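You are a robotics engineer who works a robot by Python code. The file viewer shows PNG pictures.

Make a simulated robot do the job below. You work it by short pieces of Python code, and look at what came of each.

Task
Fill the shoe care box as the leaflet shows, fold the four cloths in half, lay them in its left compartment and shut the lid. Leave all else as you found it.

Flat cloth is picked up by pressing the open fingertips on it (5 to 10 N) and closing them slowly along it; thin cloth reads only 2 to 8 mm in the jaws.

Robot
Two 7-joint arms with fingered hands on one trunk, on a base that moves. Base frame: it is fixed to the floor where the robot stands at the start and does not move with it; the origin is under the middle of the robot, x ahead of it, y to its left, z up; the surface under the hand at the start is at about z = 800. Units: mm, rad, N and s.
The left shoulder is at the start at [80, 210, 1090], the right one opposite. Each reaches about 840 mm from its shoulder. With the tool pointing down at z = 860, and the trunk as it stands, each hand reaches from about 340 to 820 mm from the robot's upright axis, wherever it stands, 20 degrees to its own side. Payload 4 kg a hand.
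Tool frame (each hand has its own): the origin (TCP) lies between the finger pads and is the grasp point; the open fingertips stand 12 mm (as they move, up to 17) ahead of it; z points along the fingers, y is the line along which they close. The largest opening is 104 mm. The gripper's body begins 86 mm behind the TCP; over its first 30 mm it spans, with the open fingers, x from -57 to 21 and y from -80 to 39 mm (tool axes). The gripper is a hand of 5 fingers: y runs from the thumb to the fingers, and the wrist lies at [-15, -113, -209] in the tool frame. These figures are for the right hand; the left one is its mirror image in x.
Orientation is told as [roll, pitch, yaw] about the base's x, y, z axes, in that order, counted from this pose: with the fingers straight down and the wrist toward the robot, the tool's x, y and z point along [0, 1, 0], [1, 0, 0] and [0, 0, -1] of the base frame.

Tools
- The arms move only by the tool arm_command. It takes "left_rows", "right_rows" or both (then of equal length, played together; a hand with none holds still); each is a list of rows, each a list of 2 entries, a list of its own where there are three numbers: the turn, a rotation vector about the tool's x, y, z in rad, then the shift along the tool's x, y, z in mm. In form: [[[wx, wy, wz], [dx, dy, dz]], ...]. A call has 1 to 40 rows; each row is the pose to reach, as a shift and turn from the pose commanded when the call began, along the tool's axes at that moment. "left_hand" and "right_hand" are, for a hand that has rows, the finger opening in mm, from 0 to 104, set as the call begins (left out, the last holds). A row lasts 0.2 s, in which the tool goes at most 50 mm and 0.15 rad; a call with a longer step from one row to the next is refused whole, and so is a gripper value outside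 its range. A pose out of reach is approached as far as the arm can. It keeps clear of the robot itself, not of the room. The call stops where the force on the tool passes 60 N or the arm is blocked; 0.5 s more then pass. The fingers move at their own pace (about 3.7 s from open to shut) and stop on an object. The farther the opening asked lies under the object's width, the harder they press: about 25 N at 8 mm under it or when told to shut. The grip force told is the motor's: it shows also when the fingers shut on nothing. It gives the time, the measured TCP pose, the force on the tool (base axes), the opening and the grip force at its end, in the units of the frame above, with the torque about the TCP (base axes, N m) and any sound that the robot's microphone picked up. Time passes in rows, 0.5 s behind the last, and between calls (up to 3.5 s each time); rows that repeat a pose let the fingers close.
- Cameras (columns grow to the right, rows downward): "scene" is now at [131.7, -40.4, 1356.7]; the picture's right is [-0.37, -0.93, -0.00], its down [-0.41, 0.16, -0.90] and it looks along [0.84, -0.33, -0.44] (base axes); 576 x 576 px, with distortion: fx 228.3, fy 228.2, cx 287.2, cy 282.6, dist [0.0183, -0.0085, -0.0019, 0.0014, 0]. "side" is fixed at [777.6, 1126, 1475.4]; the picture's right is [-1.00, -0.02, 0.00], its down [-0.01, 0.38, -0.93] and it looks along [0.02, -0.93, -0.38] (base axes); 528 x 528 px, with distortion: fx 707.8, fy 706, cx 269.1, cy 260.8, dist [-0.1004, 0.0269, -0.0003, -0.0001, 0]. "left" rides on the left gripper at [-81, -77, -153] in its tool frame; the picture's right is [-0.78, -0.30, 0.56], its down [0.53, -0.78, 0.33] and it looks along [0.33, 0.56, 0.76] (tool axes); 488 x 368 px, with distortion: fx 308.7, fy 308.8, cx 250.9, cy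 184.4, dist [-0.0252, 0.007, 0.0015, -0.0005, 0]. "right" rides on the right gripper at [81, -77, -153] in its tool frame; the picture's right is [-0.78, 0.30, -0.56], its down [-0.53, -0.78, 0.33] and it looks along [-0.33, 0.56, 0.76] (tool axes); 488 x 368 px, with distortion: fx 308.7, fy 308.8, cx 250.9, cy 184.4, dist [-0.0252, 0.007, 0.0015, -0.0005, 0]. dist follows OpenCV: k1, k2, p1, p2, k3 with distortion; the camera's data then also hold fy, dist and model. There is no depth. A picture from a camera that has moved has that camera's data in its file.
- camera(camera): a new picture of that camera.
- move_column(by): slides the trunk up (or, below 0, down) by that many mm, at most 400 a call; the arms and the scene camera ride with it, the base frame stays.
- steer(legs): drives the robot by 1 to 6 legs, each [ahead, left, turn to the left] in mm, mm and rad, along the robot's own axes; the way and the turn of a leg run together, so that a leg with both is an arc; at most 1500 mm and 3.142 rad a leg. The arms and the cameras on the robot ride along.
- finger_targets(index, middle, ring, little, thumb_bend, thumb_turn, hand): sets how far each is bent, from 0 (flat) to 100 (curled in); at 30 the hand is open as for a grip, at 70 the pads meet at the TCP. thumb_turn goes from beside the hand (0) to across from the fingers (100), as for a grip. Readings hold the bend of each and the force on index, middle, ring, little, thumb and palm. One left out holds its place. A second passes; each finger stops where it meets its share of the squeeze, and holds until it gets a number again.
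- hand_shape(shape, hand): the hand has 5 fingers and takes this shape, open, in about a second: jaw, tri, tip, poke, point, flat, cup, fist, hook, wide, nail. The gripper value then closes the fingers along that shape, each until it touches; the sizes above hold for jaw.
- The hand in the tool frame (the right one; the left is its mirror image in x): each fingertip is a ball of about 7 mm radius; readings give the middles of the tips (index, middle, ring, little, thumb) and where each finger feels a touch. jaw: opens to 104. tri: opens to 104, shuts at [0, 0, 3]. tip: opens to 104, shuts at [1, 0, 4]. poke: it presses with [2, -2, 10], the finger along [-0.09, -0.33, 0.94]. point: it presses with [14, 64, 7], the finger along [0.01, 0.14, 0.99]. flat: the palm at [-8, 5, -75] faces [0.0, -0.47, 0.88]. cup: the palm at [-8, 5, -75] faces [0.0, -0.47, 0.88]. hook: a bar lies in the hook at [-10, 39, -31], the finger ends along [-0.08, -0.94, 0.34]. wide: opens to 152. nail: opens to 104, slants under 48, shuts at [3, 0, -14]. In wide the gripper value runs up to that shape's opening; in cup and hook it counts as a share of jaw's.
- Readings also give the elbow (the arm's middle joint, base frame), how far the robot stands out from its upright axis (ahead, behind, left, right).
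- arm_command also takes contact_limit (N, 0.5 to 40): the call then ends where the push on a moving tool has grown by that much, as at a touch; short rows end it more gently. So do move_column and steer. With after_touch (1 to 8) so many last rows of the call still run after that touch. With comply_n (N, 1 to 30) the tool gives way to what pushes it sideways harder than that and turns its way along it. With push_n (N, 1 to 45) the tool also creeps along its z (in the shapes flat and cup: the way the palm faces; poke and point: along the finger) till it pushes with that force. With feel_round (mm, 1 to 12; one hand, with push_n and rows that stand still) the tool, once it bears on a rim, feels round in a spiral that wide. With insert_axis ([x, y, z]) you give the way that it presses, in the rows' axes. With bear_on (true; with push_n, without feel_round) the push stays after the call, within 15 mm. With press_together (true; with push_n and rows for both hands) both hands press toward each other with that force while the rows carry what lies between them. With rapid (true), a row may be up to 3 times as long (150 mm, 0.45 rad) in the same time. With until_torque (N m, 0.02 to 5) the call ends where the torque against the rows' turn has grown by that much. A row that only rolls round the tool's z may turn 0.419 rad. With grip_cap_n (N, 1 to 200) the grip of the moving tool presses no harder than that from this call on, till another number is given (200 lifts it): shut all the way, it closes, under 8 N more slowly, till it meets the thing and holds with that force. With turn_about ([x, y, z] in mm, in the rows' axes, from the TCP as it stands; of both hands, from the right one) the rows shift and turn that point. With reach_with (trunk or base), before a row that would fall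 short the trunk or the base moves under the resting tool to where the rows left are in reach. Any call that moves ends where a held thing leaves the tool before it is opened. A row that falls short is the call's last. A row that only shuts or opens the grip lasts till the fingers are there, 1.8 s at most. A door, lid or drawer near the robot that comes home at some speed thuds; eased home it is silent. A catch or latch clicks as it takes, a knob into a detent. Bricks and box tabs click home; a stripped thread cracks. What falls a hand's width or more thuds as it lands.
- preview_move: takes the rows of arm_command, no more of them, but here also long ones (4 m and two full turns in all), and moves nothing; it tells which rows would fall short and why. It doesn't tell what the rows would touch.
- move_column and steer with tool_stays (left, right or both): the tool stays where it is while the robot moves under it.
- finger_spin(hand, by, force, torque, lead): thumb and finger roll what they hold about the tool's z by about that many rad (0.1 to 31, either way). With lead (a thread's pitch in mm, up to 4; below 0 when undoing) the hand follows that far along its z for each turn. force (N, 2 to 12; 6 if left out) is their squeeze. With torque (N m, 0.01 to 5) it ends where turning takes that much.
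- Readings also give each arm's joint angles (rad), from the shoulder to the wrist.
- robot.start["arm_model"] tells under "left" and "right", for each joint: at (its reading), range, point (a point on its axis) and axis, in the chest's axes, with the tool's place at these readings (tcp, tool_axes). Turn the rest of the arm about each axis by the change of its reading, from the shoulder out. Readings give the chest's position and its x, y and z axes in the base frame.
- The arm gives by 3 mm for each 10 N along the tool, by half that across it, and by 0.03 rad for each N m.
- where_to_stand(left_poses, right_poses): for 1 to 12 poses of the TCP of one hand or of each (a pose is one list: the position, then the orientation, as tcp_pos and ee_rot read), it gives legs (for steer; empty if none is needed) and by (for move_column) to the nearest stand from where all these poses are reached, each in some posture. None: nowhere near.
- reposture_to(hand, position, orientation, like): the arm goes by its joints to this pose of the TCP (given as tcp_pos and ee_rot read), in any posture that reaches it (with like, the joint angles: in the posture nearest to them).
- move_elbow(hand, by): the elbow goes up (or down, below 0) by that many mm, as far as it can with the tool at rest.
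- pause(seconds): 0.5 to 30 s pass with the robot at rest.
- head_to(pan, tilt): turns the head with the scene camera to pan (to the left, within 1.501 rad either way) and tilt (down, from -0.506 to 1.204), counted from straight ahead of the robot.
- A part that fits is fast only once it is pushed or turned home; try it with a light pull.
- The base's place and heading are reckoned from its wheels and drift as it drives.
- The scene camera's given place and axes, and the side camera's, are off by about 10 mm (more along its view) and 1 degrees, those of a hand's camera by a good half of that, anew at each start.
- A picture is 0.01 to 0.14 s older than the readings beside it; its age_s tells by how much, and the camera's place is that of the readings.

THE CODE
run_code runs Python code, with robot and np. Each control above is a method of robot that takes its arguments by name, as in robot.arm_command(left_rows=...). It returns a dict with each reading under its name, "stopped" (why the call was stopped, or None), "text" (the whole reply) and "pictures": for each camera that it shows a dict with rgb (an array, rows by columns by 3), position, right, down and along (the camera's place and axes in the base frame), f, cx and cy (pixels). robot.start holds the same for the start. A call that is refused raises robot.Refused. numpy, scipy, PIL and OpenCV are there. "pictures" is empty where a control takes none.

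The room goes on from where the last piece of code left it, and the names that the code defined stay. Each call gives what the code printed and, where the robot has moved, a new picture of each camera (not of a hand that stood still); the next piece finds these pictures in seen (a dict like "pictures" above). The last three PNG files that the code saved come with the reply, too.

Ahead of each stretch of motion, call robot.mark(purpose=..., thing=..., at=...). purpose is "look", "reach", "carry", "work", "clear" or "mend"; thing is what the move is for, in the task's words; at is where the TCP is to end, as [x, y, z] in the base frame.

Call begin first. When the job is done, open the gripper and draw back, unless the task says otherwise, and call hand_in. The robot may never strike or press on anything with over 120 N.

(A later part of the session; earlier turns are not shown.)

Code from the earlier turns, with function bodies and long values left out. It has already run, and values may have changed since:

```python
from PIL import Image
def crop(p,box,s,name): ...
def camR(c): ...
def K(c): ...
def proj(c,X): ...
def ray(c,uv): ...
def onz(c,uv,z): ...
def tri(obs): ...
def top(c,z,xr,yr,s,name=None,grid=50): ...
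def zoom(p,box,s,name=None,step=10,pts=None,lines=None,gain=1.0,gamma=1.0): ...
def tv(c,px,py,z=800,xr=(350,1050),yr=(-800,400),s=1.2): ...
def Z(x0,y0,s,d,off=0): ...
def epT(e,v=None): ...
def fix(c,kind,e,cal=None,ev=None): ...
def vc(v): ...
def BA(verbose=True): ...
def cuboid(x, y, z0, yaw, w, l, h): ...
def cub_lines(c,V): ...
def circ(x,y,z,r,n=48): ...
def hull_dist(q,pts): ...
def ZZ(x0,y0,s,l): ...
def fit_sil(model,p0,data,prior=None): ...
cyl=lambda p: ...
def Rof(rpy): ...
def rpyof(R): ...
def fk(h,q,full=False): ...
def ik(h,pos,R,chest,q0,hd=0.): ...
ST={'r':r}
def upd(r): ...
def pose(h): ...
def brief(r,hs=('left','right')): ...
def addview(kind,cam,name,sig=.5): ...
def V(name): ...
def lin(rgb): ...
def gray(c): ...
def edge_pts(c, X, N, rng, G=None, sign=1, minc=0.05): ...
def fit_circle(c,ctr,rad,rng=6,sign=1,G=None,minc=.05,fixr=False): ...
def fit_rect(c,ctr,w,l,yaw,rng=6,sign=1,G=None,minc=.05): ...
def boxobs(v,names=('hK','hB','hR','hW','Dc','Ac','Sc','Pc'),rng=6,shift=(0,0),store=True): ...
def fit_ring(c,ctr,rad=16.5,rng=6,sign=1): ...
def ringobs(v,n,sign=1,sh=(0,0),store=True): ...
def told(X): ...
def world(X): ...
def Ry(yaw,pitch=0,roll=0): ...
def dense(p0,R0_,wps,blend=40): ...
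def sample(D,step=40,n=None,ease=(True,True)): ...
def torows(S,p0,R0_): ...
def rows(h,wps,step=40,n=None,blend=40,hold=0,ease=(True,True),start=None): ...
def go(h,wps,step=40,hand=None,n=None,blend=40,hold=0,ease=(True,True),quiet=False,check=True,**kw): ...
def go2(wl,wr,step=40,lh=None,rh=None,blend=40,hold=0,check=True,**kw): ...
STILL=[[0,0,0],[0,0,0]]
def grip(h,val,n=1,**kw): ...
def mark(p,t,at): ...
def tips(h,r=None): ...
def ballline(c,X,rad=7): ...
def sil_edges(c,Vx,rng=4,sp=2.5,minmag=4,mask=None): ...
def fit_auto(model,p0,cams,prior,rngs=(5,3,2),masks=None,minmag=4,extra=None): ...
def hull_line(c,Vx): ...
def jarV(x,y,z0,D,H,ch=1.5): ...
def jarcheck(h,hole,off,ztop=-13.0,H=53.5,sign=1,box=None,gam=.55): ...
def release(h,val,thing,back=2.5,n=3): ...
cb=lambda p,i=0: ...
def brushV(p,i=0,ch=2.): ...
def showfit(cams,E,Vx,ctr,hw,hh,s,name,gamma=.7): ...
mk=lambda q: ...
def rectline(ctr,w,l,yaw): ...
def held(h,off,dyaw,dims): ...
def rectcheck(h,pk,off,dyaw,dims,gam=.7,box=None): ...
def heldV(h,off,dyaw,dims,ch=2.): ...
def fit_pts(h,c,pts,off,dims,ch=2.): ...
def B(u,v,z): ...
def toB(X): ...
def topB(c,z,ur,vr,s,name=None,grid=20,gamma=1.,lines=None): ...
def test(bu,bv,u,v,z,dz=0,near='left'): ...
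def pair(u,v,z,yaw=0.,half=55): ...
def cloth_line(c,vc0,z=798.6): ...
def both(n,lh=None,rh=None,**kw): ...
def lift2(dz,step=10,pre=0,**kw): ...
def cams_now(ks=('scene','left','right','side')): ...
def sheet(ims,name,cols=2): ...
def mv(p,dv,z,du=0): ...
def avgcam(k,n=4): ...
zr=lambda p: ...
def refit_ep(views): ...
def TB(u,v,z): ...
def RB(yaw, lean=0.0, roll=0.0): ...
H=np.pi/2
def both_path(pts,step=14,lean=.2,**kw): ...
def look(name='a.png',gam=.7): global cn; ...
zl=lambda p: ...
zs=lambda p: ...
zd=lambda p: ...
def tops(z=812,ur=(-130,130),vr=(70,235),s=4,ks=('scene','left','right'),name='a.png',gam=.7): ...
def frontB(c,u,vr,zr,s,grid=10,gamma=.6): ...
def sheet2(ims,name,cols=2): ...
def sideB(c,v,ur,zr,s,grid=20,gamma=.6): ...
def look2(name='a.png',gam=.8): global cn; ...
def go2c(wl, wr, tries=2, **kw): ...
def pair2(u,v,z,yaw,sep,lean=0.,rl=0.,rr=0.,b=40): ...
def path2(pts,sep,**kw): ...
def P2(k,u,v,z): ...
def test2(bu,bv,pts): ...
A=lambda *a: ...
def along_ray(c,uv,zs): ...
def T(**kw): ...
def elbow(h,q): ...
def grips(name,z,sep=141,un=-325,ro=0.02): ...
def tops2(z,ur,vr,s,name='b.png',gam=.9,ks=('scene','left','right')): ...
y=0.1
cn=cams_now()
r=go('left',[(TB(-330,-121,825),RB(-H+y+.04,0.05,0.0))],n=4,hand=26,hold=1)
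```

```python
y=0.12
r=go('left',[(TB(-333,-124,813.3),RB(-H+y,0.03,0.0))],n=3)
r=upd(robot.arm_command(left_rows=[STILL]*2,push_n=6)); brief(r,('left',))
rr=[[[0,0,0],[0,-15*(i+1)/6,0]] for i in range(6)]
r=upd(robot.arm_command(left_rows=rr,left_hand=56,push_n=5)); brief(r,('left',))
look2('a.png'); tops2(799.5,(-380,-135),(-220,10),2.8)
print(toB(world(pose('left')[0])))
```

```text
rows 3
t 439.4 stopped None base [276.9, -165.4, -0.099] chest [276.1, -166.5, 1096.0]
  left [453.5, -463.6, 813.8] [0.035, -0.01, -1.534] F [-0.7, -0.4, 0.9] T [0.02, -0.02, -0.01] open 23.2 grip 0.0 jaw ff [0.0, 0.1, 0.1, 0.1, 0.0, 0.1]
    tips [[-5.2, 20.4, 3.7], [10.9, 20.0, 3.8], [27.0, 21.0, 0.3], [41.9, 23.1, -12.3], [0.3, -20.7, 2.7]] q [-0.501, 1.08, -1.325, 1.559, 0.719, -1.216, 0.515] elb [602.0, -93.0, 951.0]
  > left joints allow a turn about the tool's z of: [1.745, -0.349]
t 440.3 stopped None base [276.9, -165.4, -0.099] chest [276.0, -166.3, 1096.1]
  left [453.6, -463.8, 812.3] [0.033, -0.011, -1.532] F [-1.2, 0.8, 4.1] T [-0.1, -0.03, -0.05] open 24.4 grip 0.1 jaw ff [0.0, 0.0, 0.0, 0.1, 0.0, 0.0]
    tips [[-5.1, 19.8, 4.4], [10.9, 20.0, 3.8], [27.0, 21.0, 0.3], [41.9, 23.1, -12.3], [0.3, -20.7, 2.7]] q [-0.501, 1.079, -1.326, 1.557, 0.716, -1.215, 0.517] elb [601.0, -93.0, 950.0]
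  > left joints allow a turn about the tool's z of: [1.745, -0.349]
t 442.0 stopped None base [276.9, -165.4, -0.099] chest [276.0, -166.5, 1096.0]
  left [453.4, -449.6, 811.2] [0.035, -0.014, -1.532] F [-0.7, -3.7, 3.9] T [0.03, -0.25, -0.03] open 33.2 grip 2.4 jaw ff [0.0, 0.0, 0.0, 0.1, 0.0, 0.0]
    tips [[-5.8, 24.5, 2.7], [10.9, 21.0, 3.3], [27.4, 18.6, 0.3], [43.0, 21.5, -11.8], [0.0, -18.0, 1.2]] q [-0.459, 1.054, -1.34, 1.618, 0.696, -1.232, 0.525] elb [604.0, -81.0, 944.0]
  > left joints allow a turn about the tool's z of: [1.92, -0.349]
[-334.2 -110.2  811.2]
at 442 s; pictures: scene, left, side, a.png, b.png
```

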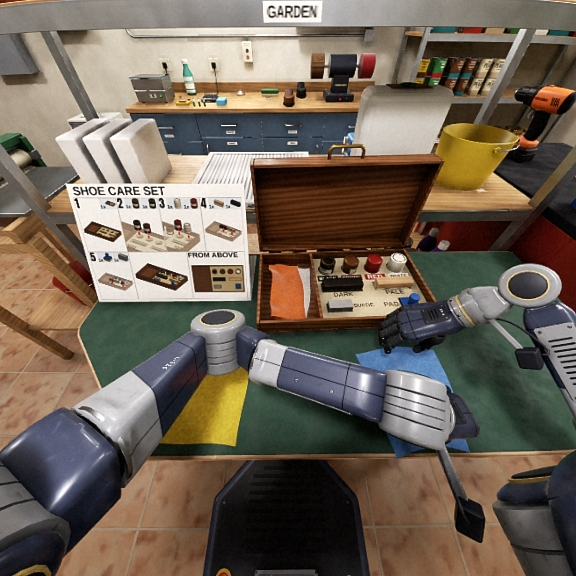

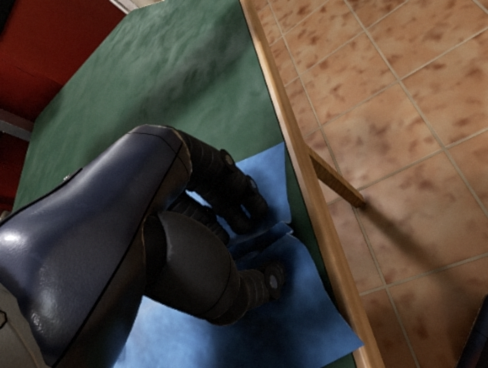

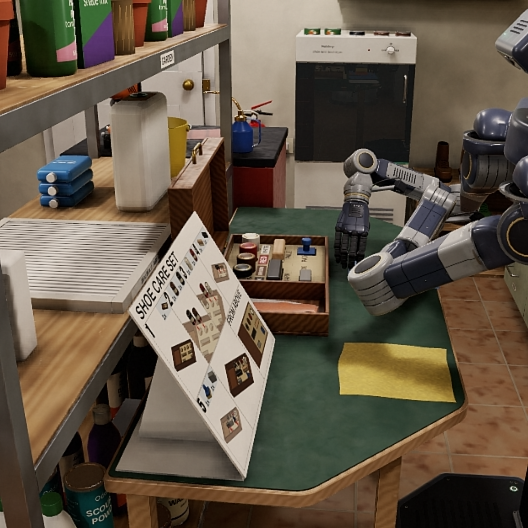

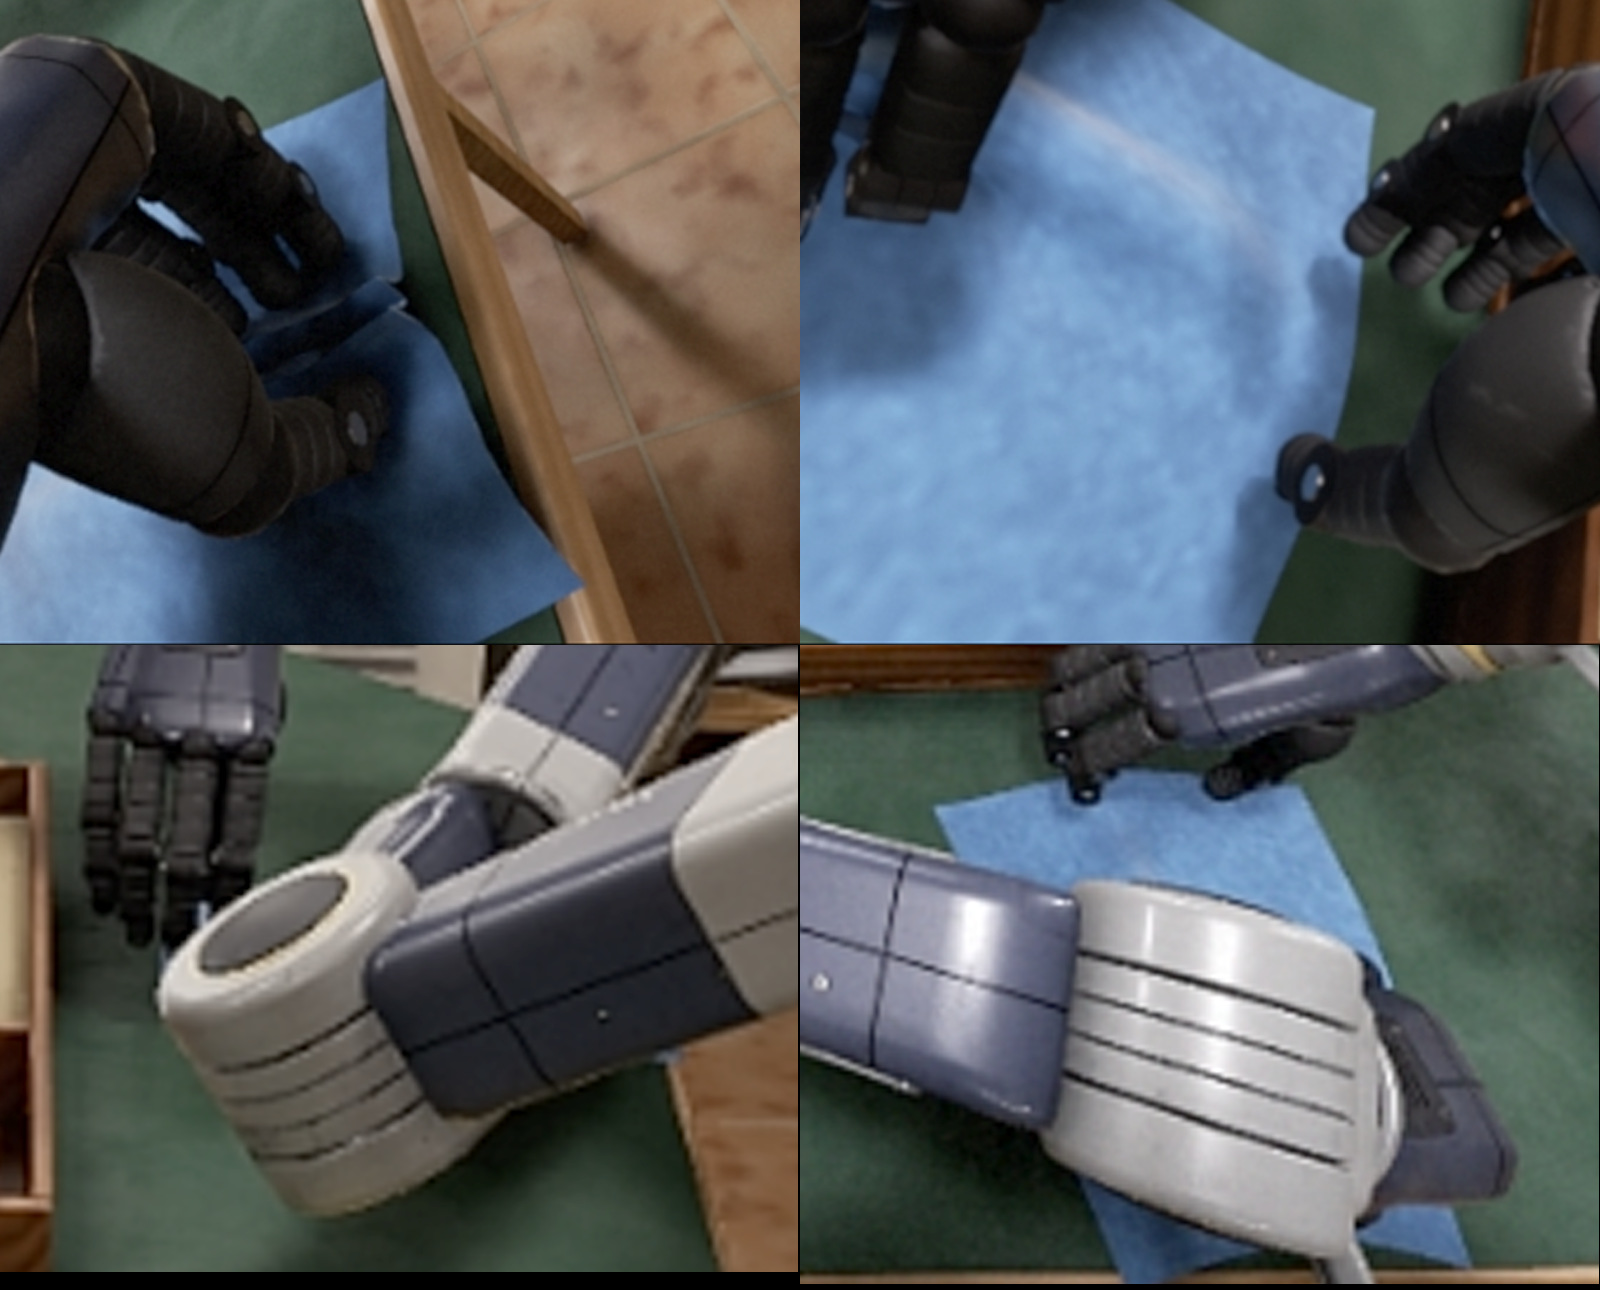

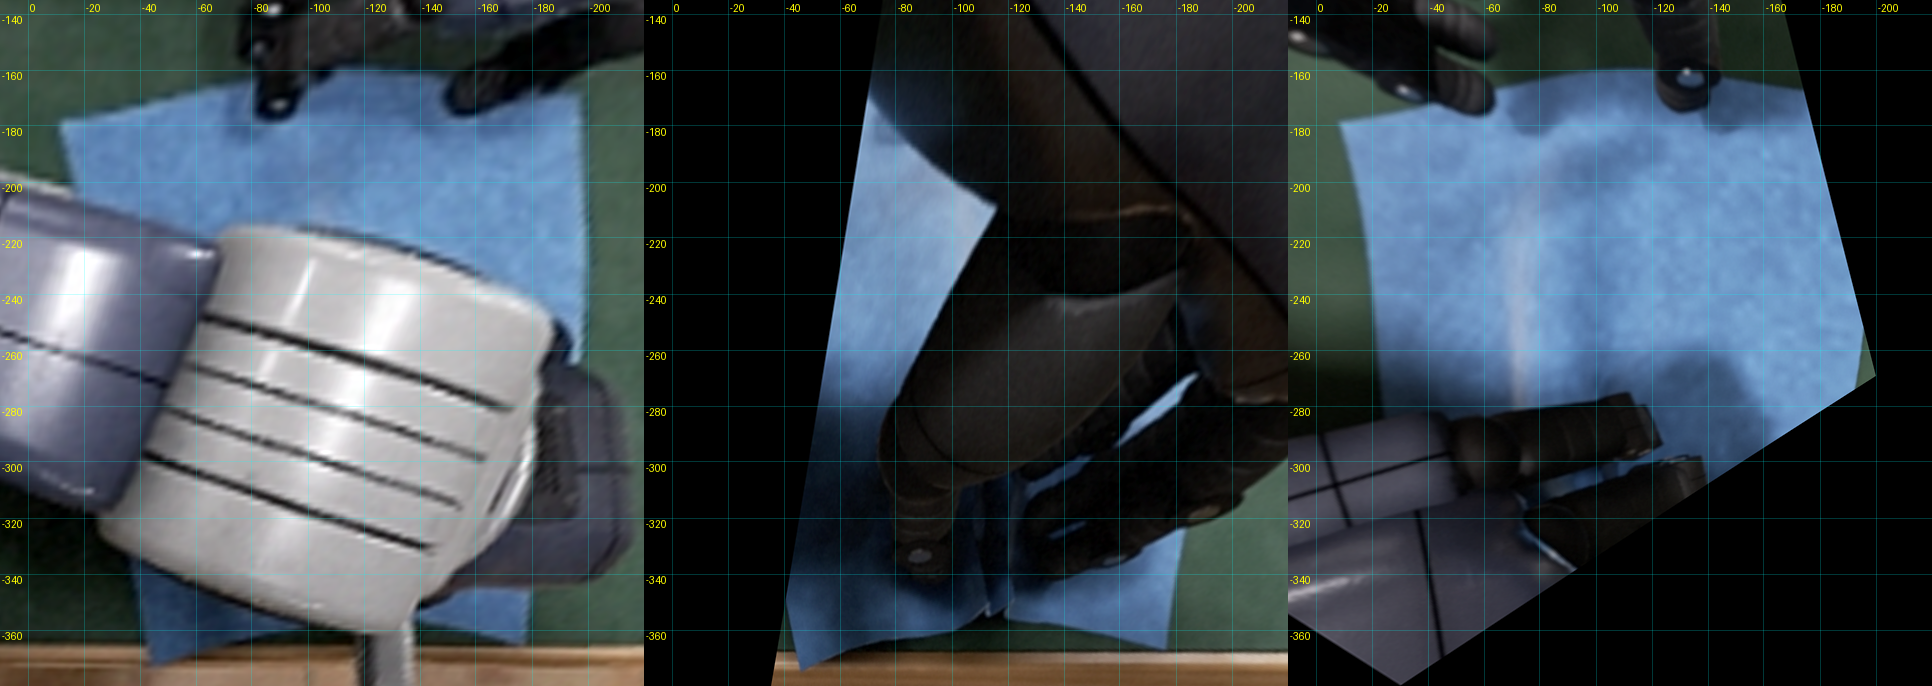

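```python
look2('a.png'); tops2(799.5,(-380,-135),(-220,10),2.8); brief(ST['r'])
Image.fromarray(cn['scene']['rgb']).resize((1152,1152),Image.LANCZOS).save('c.png')
```

```text
t 442.0 stopped None base [276.9, -165.4, -0.099] chest [276.0, -166.5, 1096.0]
  left [453.4, -449.6, 811.2] [0.035, -0.014, -1.532] F [-0.7, -3.7, 3.9] T [0.03, -0.25, -0.03] open 33.2 grip 2.4 jaw ff [0.0, 0.0, 0.0, 0.1, 0.0, 0.0]
    tips [[-5.8, 24.5, 2.7], [10.9, 21.0, 3.3], [27.4, 18.6, 0.3], [43.0, 21.5, -11.8], [0.0, -18.0, 1.2]] q [-0.459, 1.054, -1.34, 1.618, 0.696, -1.232, 0.525] elb [604.0, -81.0, 944.0]
  right [607.0, -459.8, 833.1] [-0.033, -0.021, 1.428] F [0.4, -0.4, 1.6] T [-0.11, -0.01, 0.12] open 46.8 grip 0.1 jaw ff [0.0, 0.0, 0.0, 0.1, 0.0, 0.1]
    tips [[6.2, 30.7, 4.1], [-10.9, 30.6, 4.7], [-26.9, 32.3, 0.6], [-42.7, 33.1, -12.2], [0.3, -33.1, 3.0]] q [1.442, 0.981, -1.307, 1.843, 1.667, -1.674, -1.161] elb [325.0, -628.0, 925.0]
  > left joints allow a turn about the tool's z of: [1.92, -0.349]
at 442 s; pictures: a.png, b.png, c.png
```

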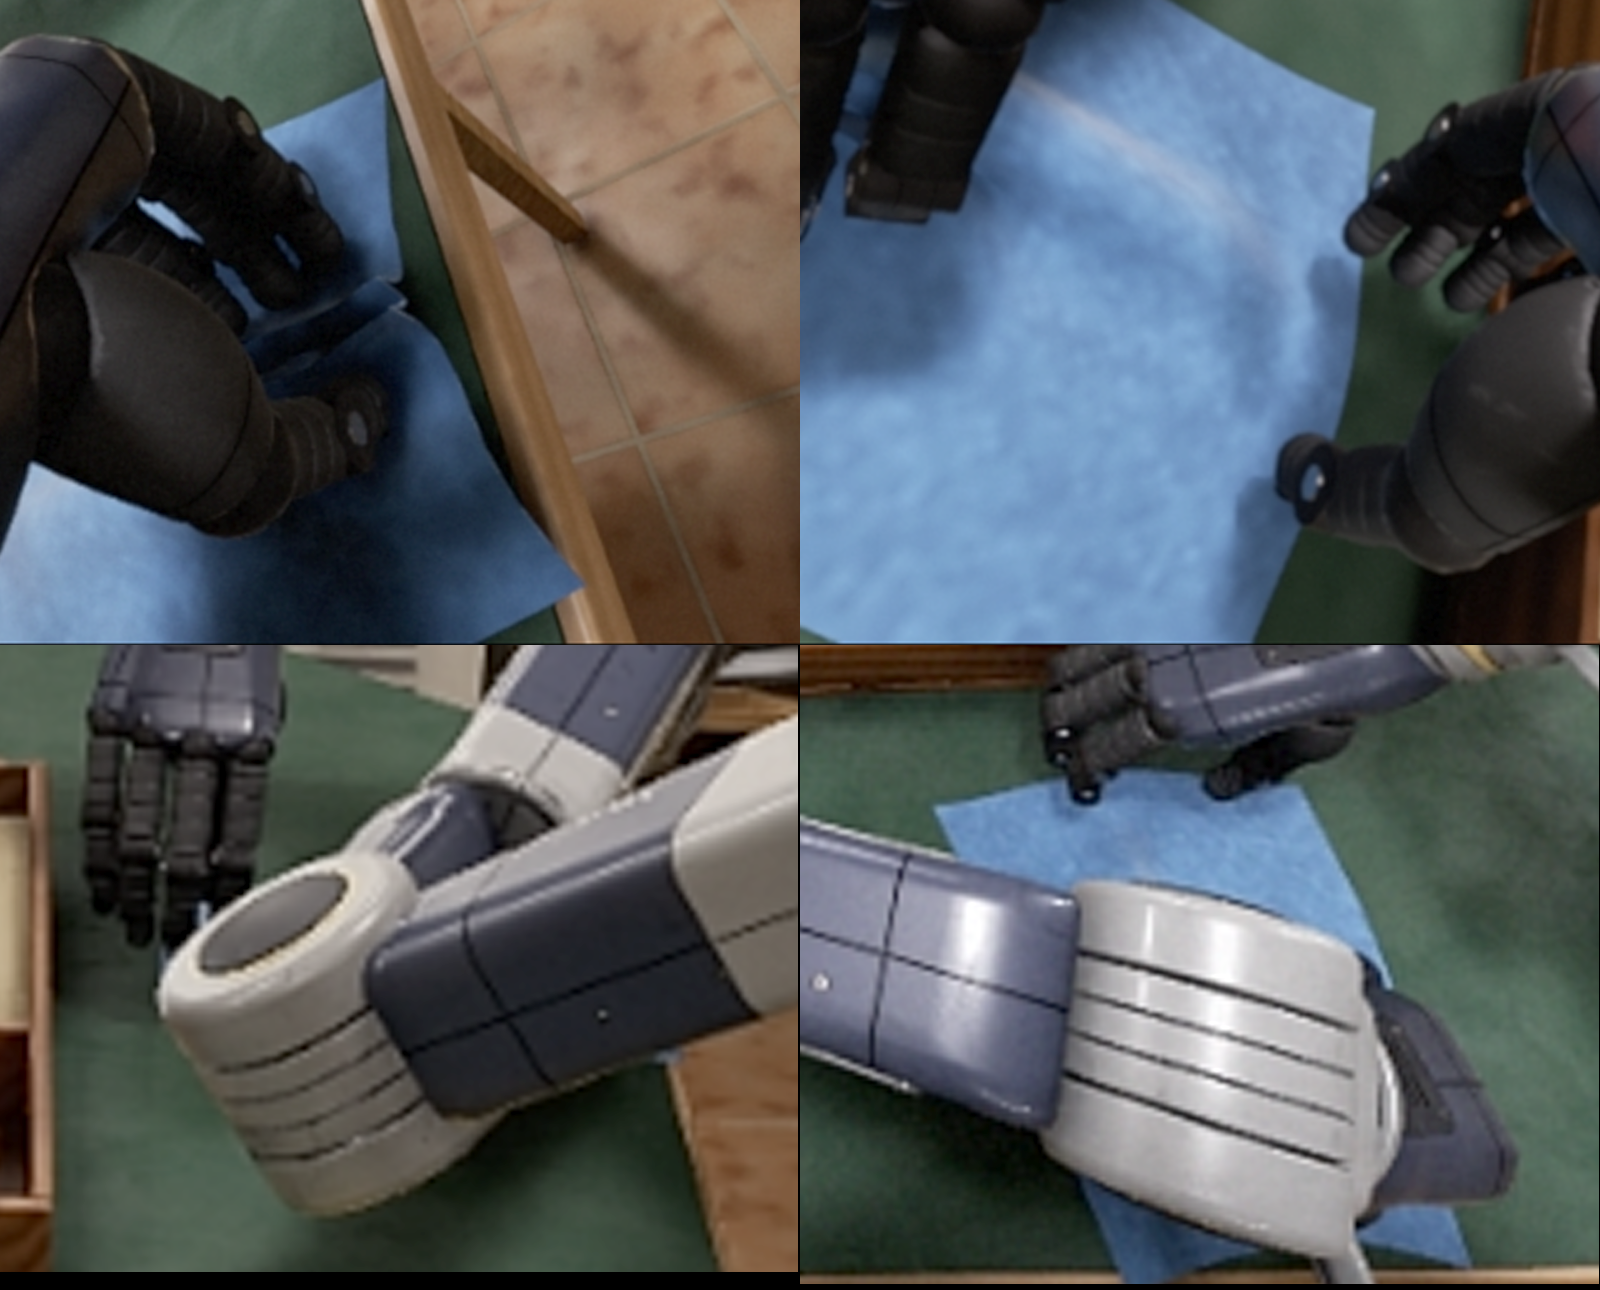

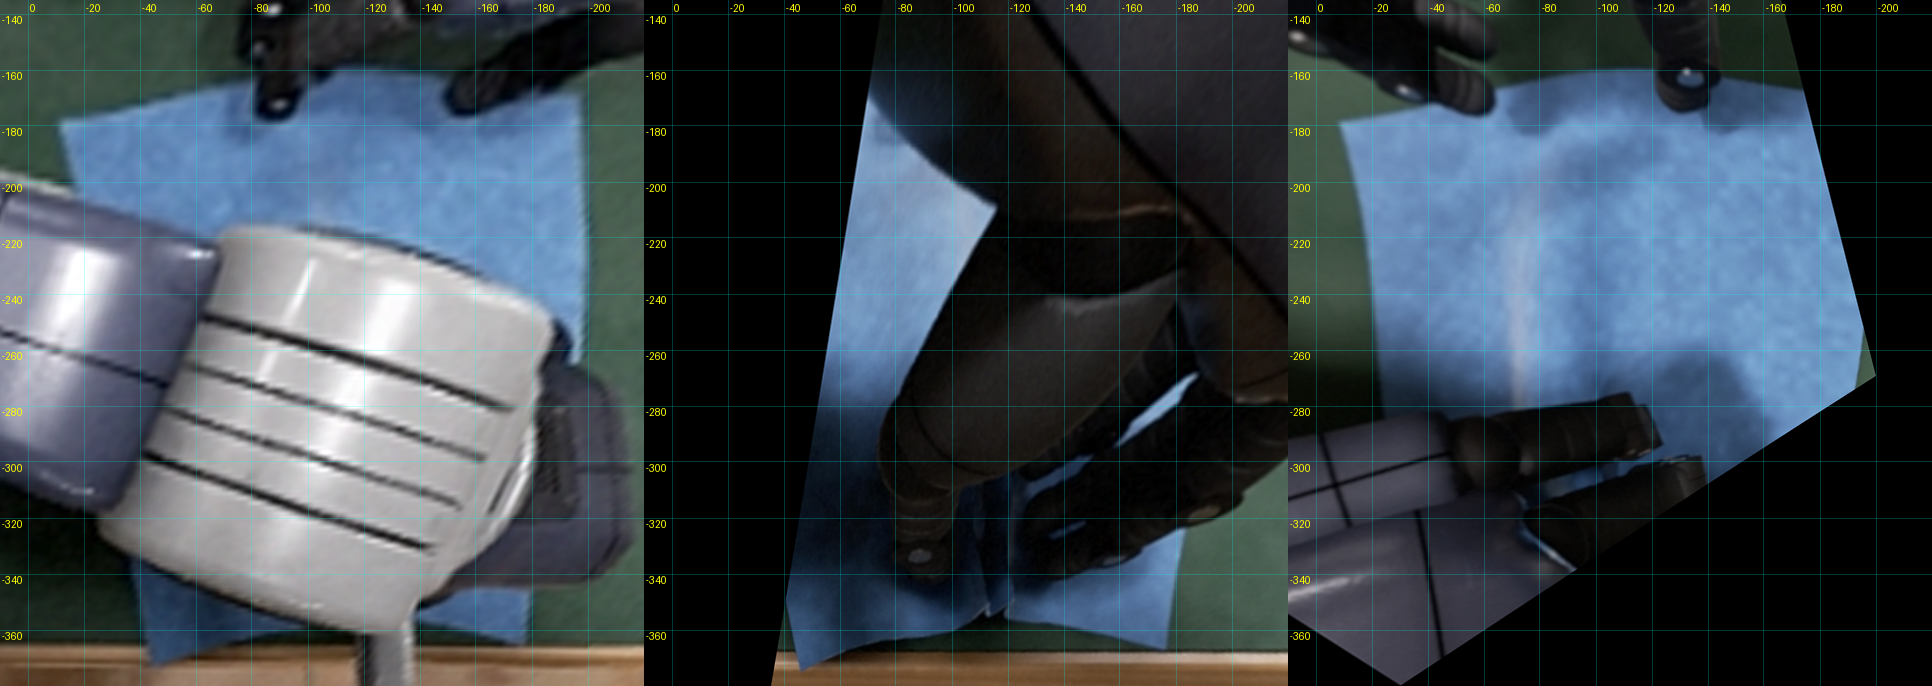

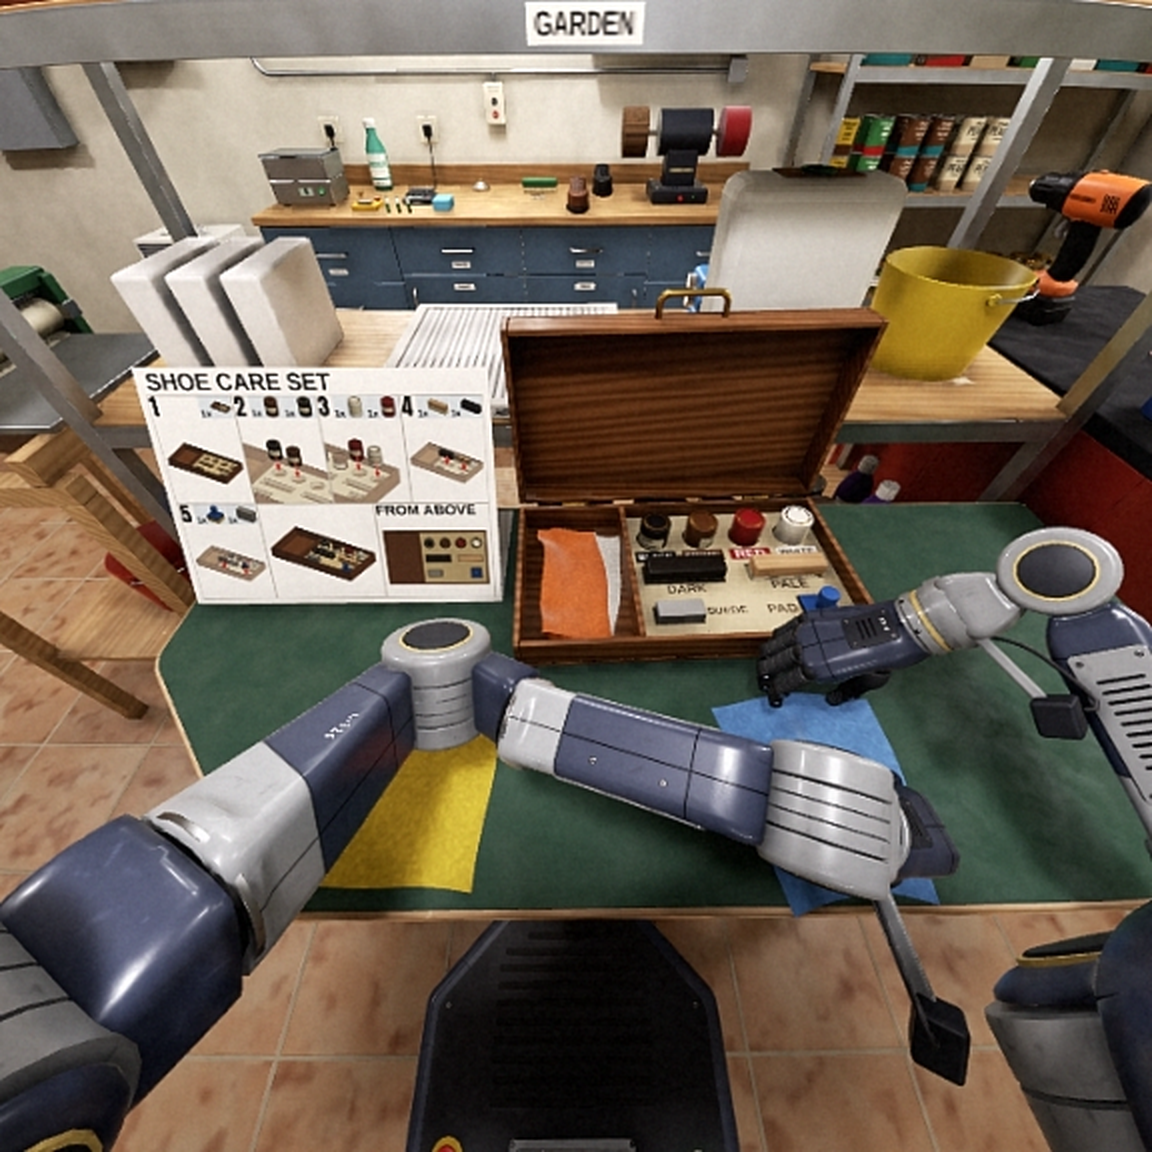

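```python
sheet2([zoom(cn['left'],(215,190,335,310),7,step=0,gamma=.5),zoom(cn['right'],(0,60,200,260),4.2,step=0,gamma=.7)],'a.png')
```

```text
at 442 s; pictures: a.png
```

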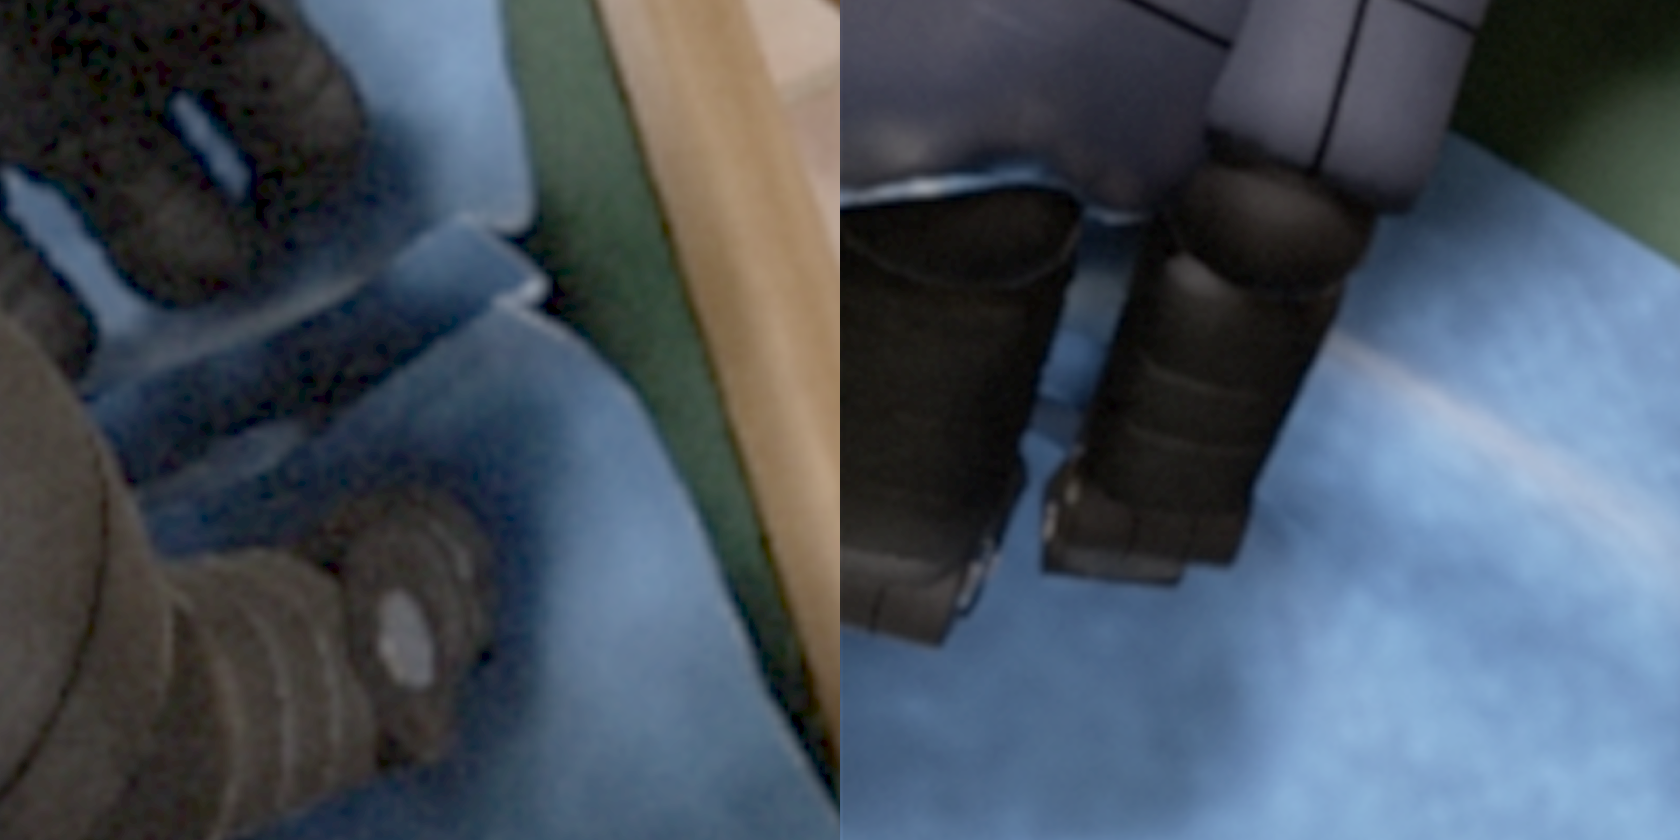

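```python
mark('work','blue cloth',pose('left')[0])
r=upd(robot.arm_command(left_rows=[STILL]*9,left_hand=0,push_n=4,grip_cap_n=20)); brief(r,('left',))
look2('a.png'); tops2(799.5,(-380,-135),(-220,10),2.8)
```

```text
t 444.8 stopped None base [276.9, -165.4, -0.099] chest [275.8, -166.2, 1096.0]
  left [453.1, -448.8, 812.0] [0.035, -0.01, -1.534] F [-0.2, -0.9, 4.4] T [-0.02, -0.12, -0.17] open 6.8 grip 19.6 jaw ff [0.0, 0.0, 0.1, 0.0, 0.1, 0.0]
    tips [[-4.8, 10.9, 4.3], [11.9, 9.2, 3.8], [26.9, 5.2, -0.4], [43.5, 7.3, -11.8], [-1.1, -3.3, 0.7]] q [-0.459, 1.056, -1.339, 1.62, 0.7, -1.236, 0.524] elb [604.0, -82.0, 944.0]
  > left joints allow a turn about the tool's z of: [1.92, -0.349]
at 445 s; pictures: scene, left, side, a.png, b.png
```

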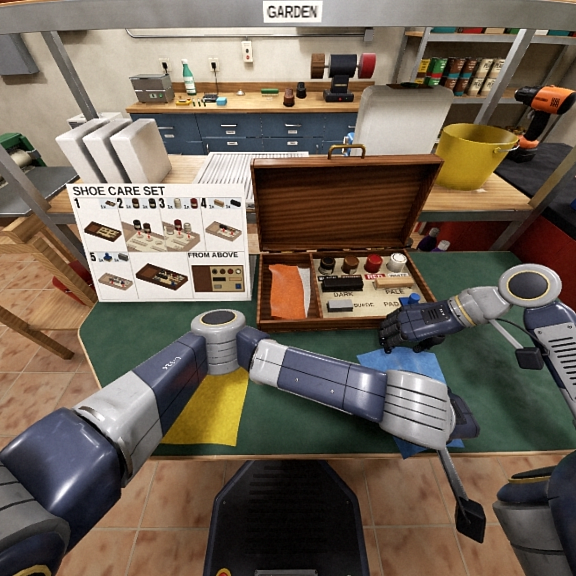

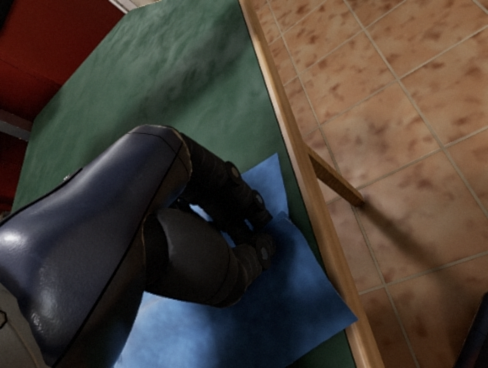

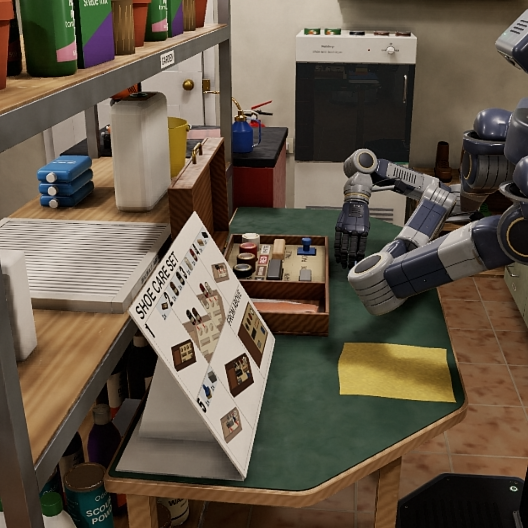

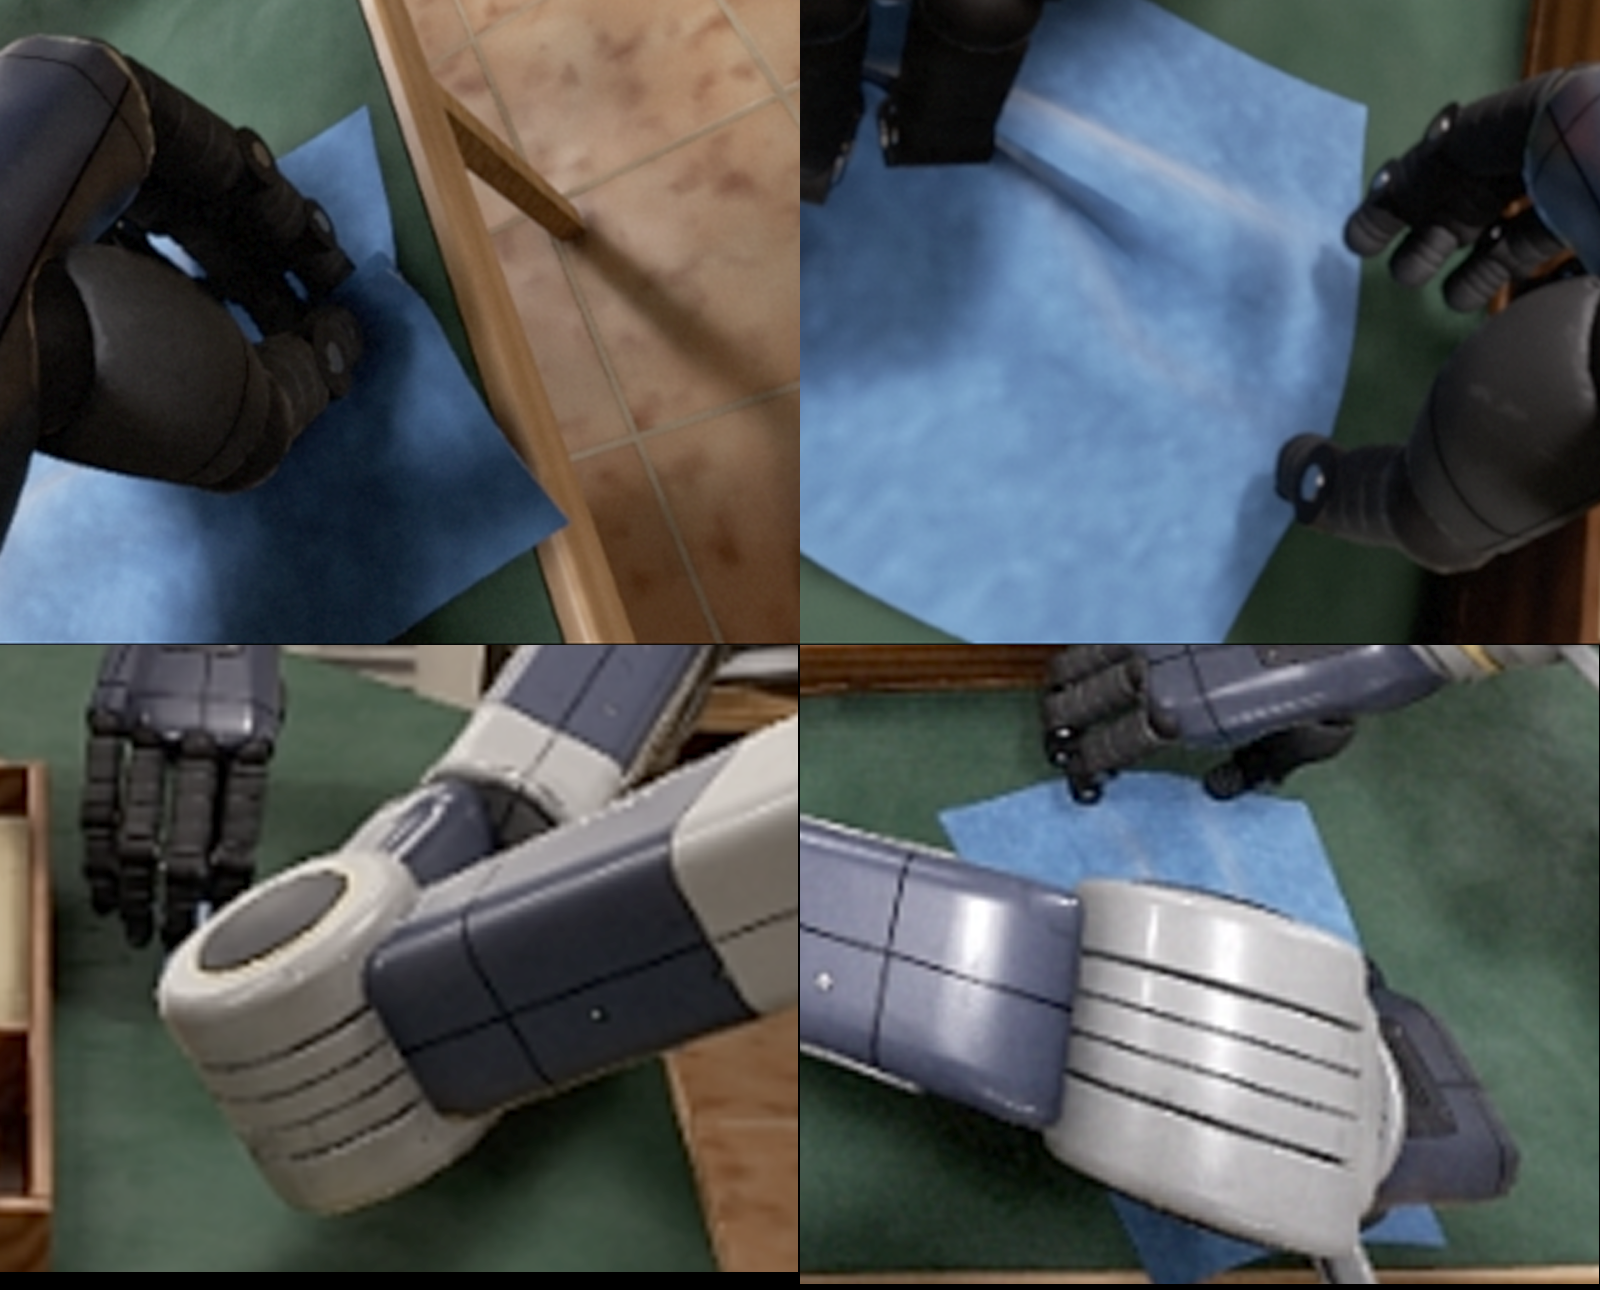

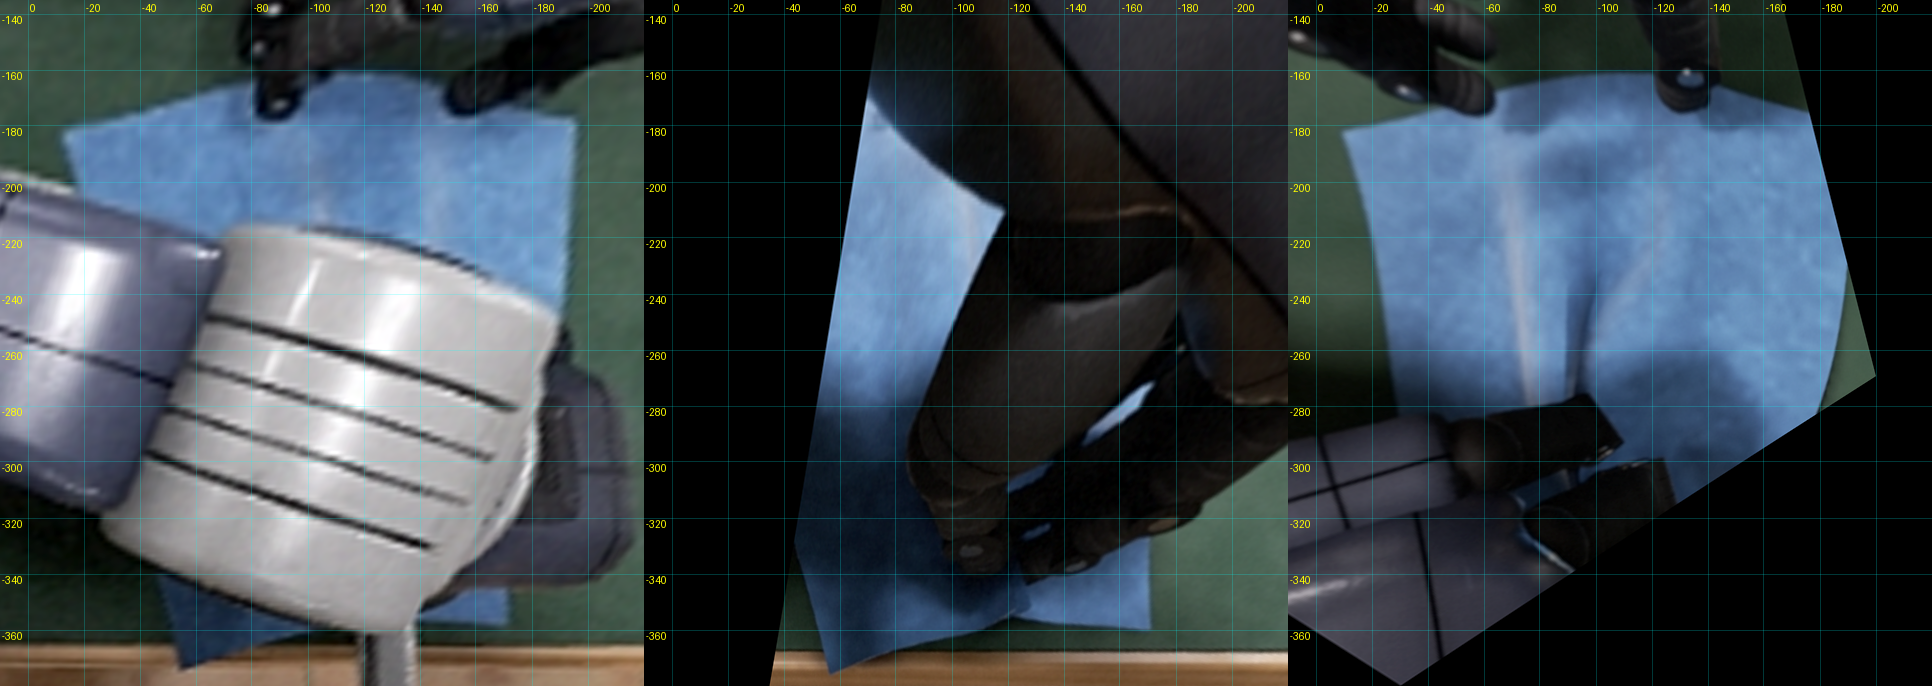

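```python
mark('work','blue cloth',TB(-332,-110,838))
r=go('left',[(TB(-332,-110,838),RB(-H+0.06,0,0.02))],step=10)
look2('a.png'); tops2(799.5,(-380,-135),(-220,10),2.8)
```

```text
rows 5
t 446.3 stopped None base [276.9, -165.4, -0.099] chest [276.2, -166.4, 1096.0]
  left [455.9, -449.2, 835.9] [-0.004, -0.017, -1.588] F [-1.8, -1.0, -0.1] T [0.07, -0.29, -0.09] open 2.8 grip 19.8 jaw ff [0.1, 0.0, 0.0, 0.1, 0.1, 0.0]
    tips [[-6.7, 10.6, 5.7], [12.1, 9.5, 4.9], [27.2, 1.4, 0.5], [43.0, 4.4, -12.1], [-2.0, -3.9, 0.1]] q [-0.44, 1.089, -1.283, 1.621, 0.813, -1.239, 0.431] elb [610.0, -79.0, 952.0]
  > left joints allow a turn about the tool's z of: [1.92, -0.349]
at 446 s; pictures: scene, left, side, a.png, b.png
```

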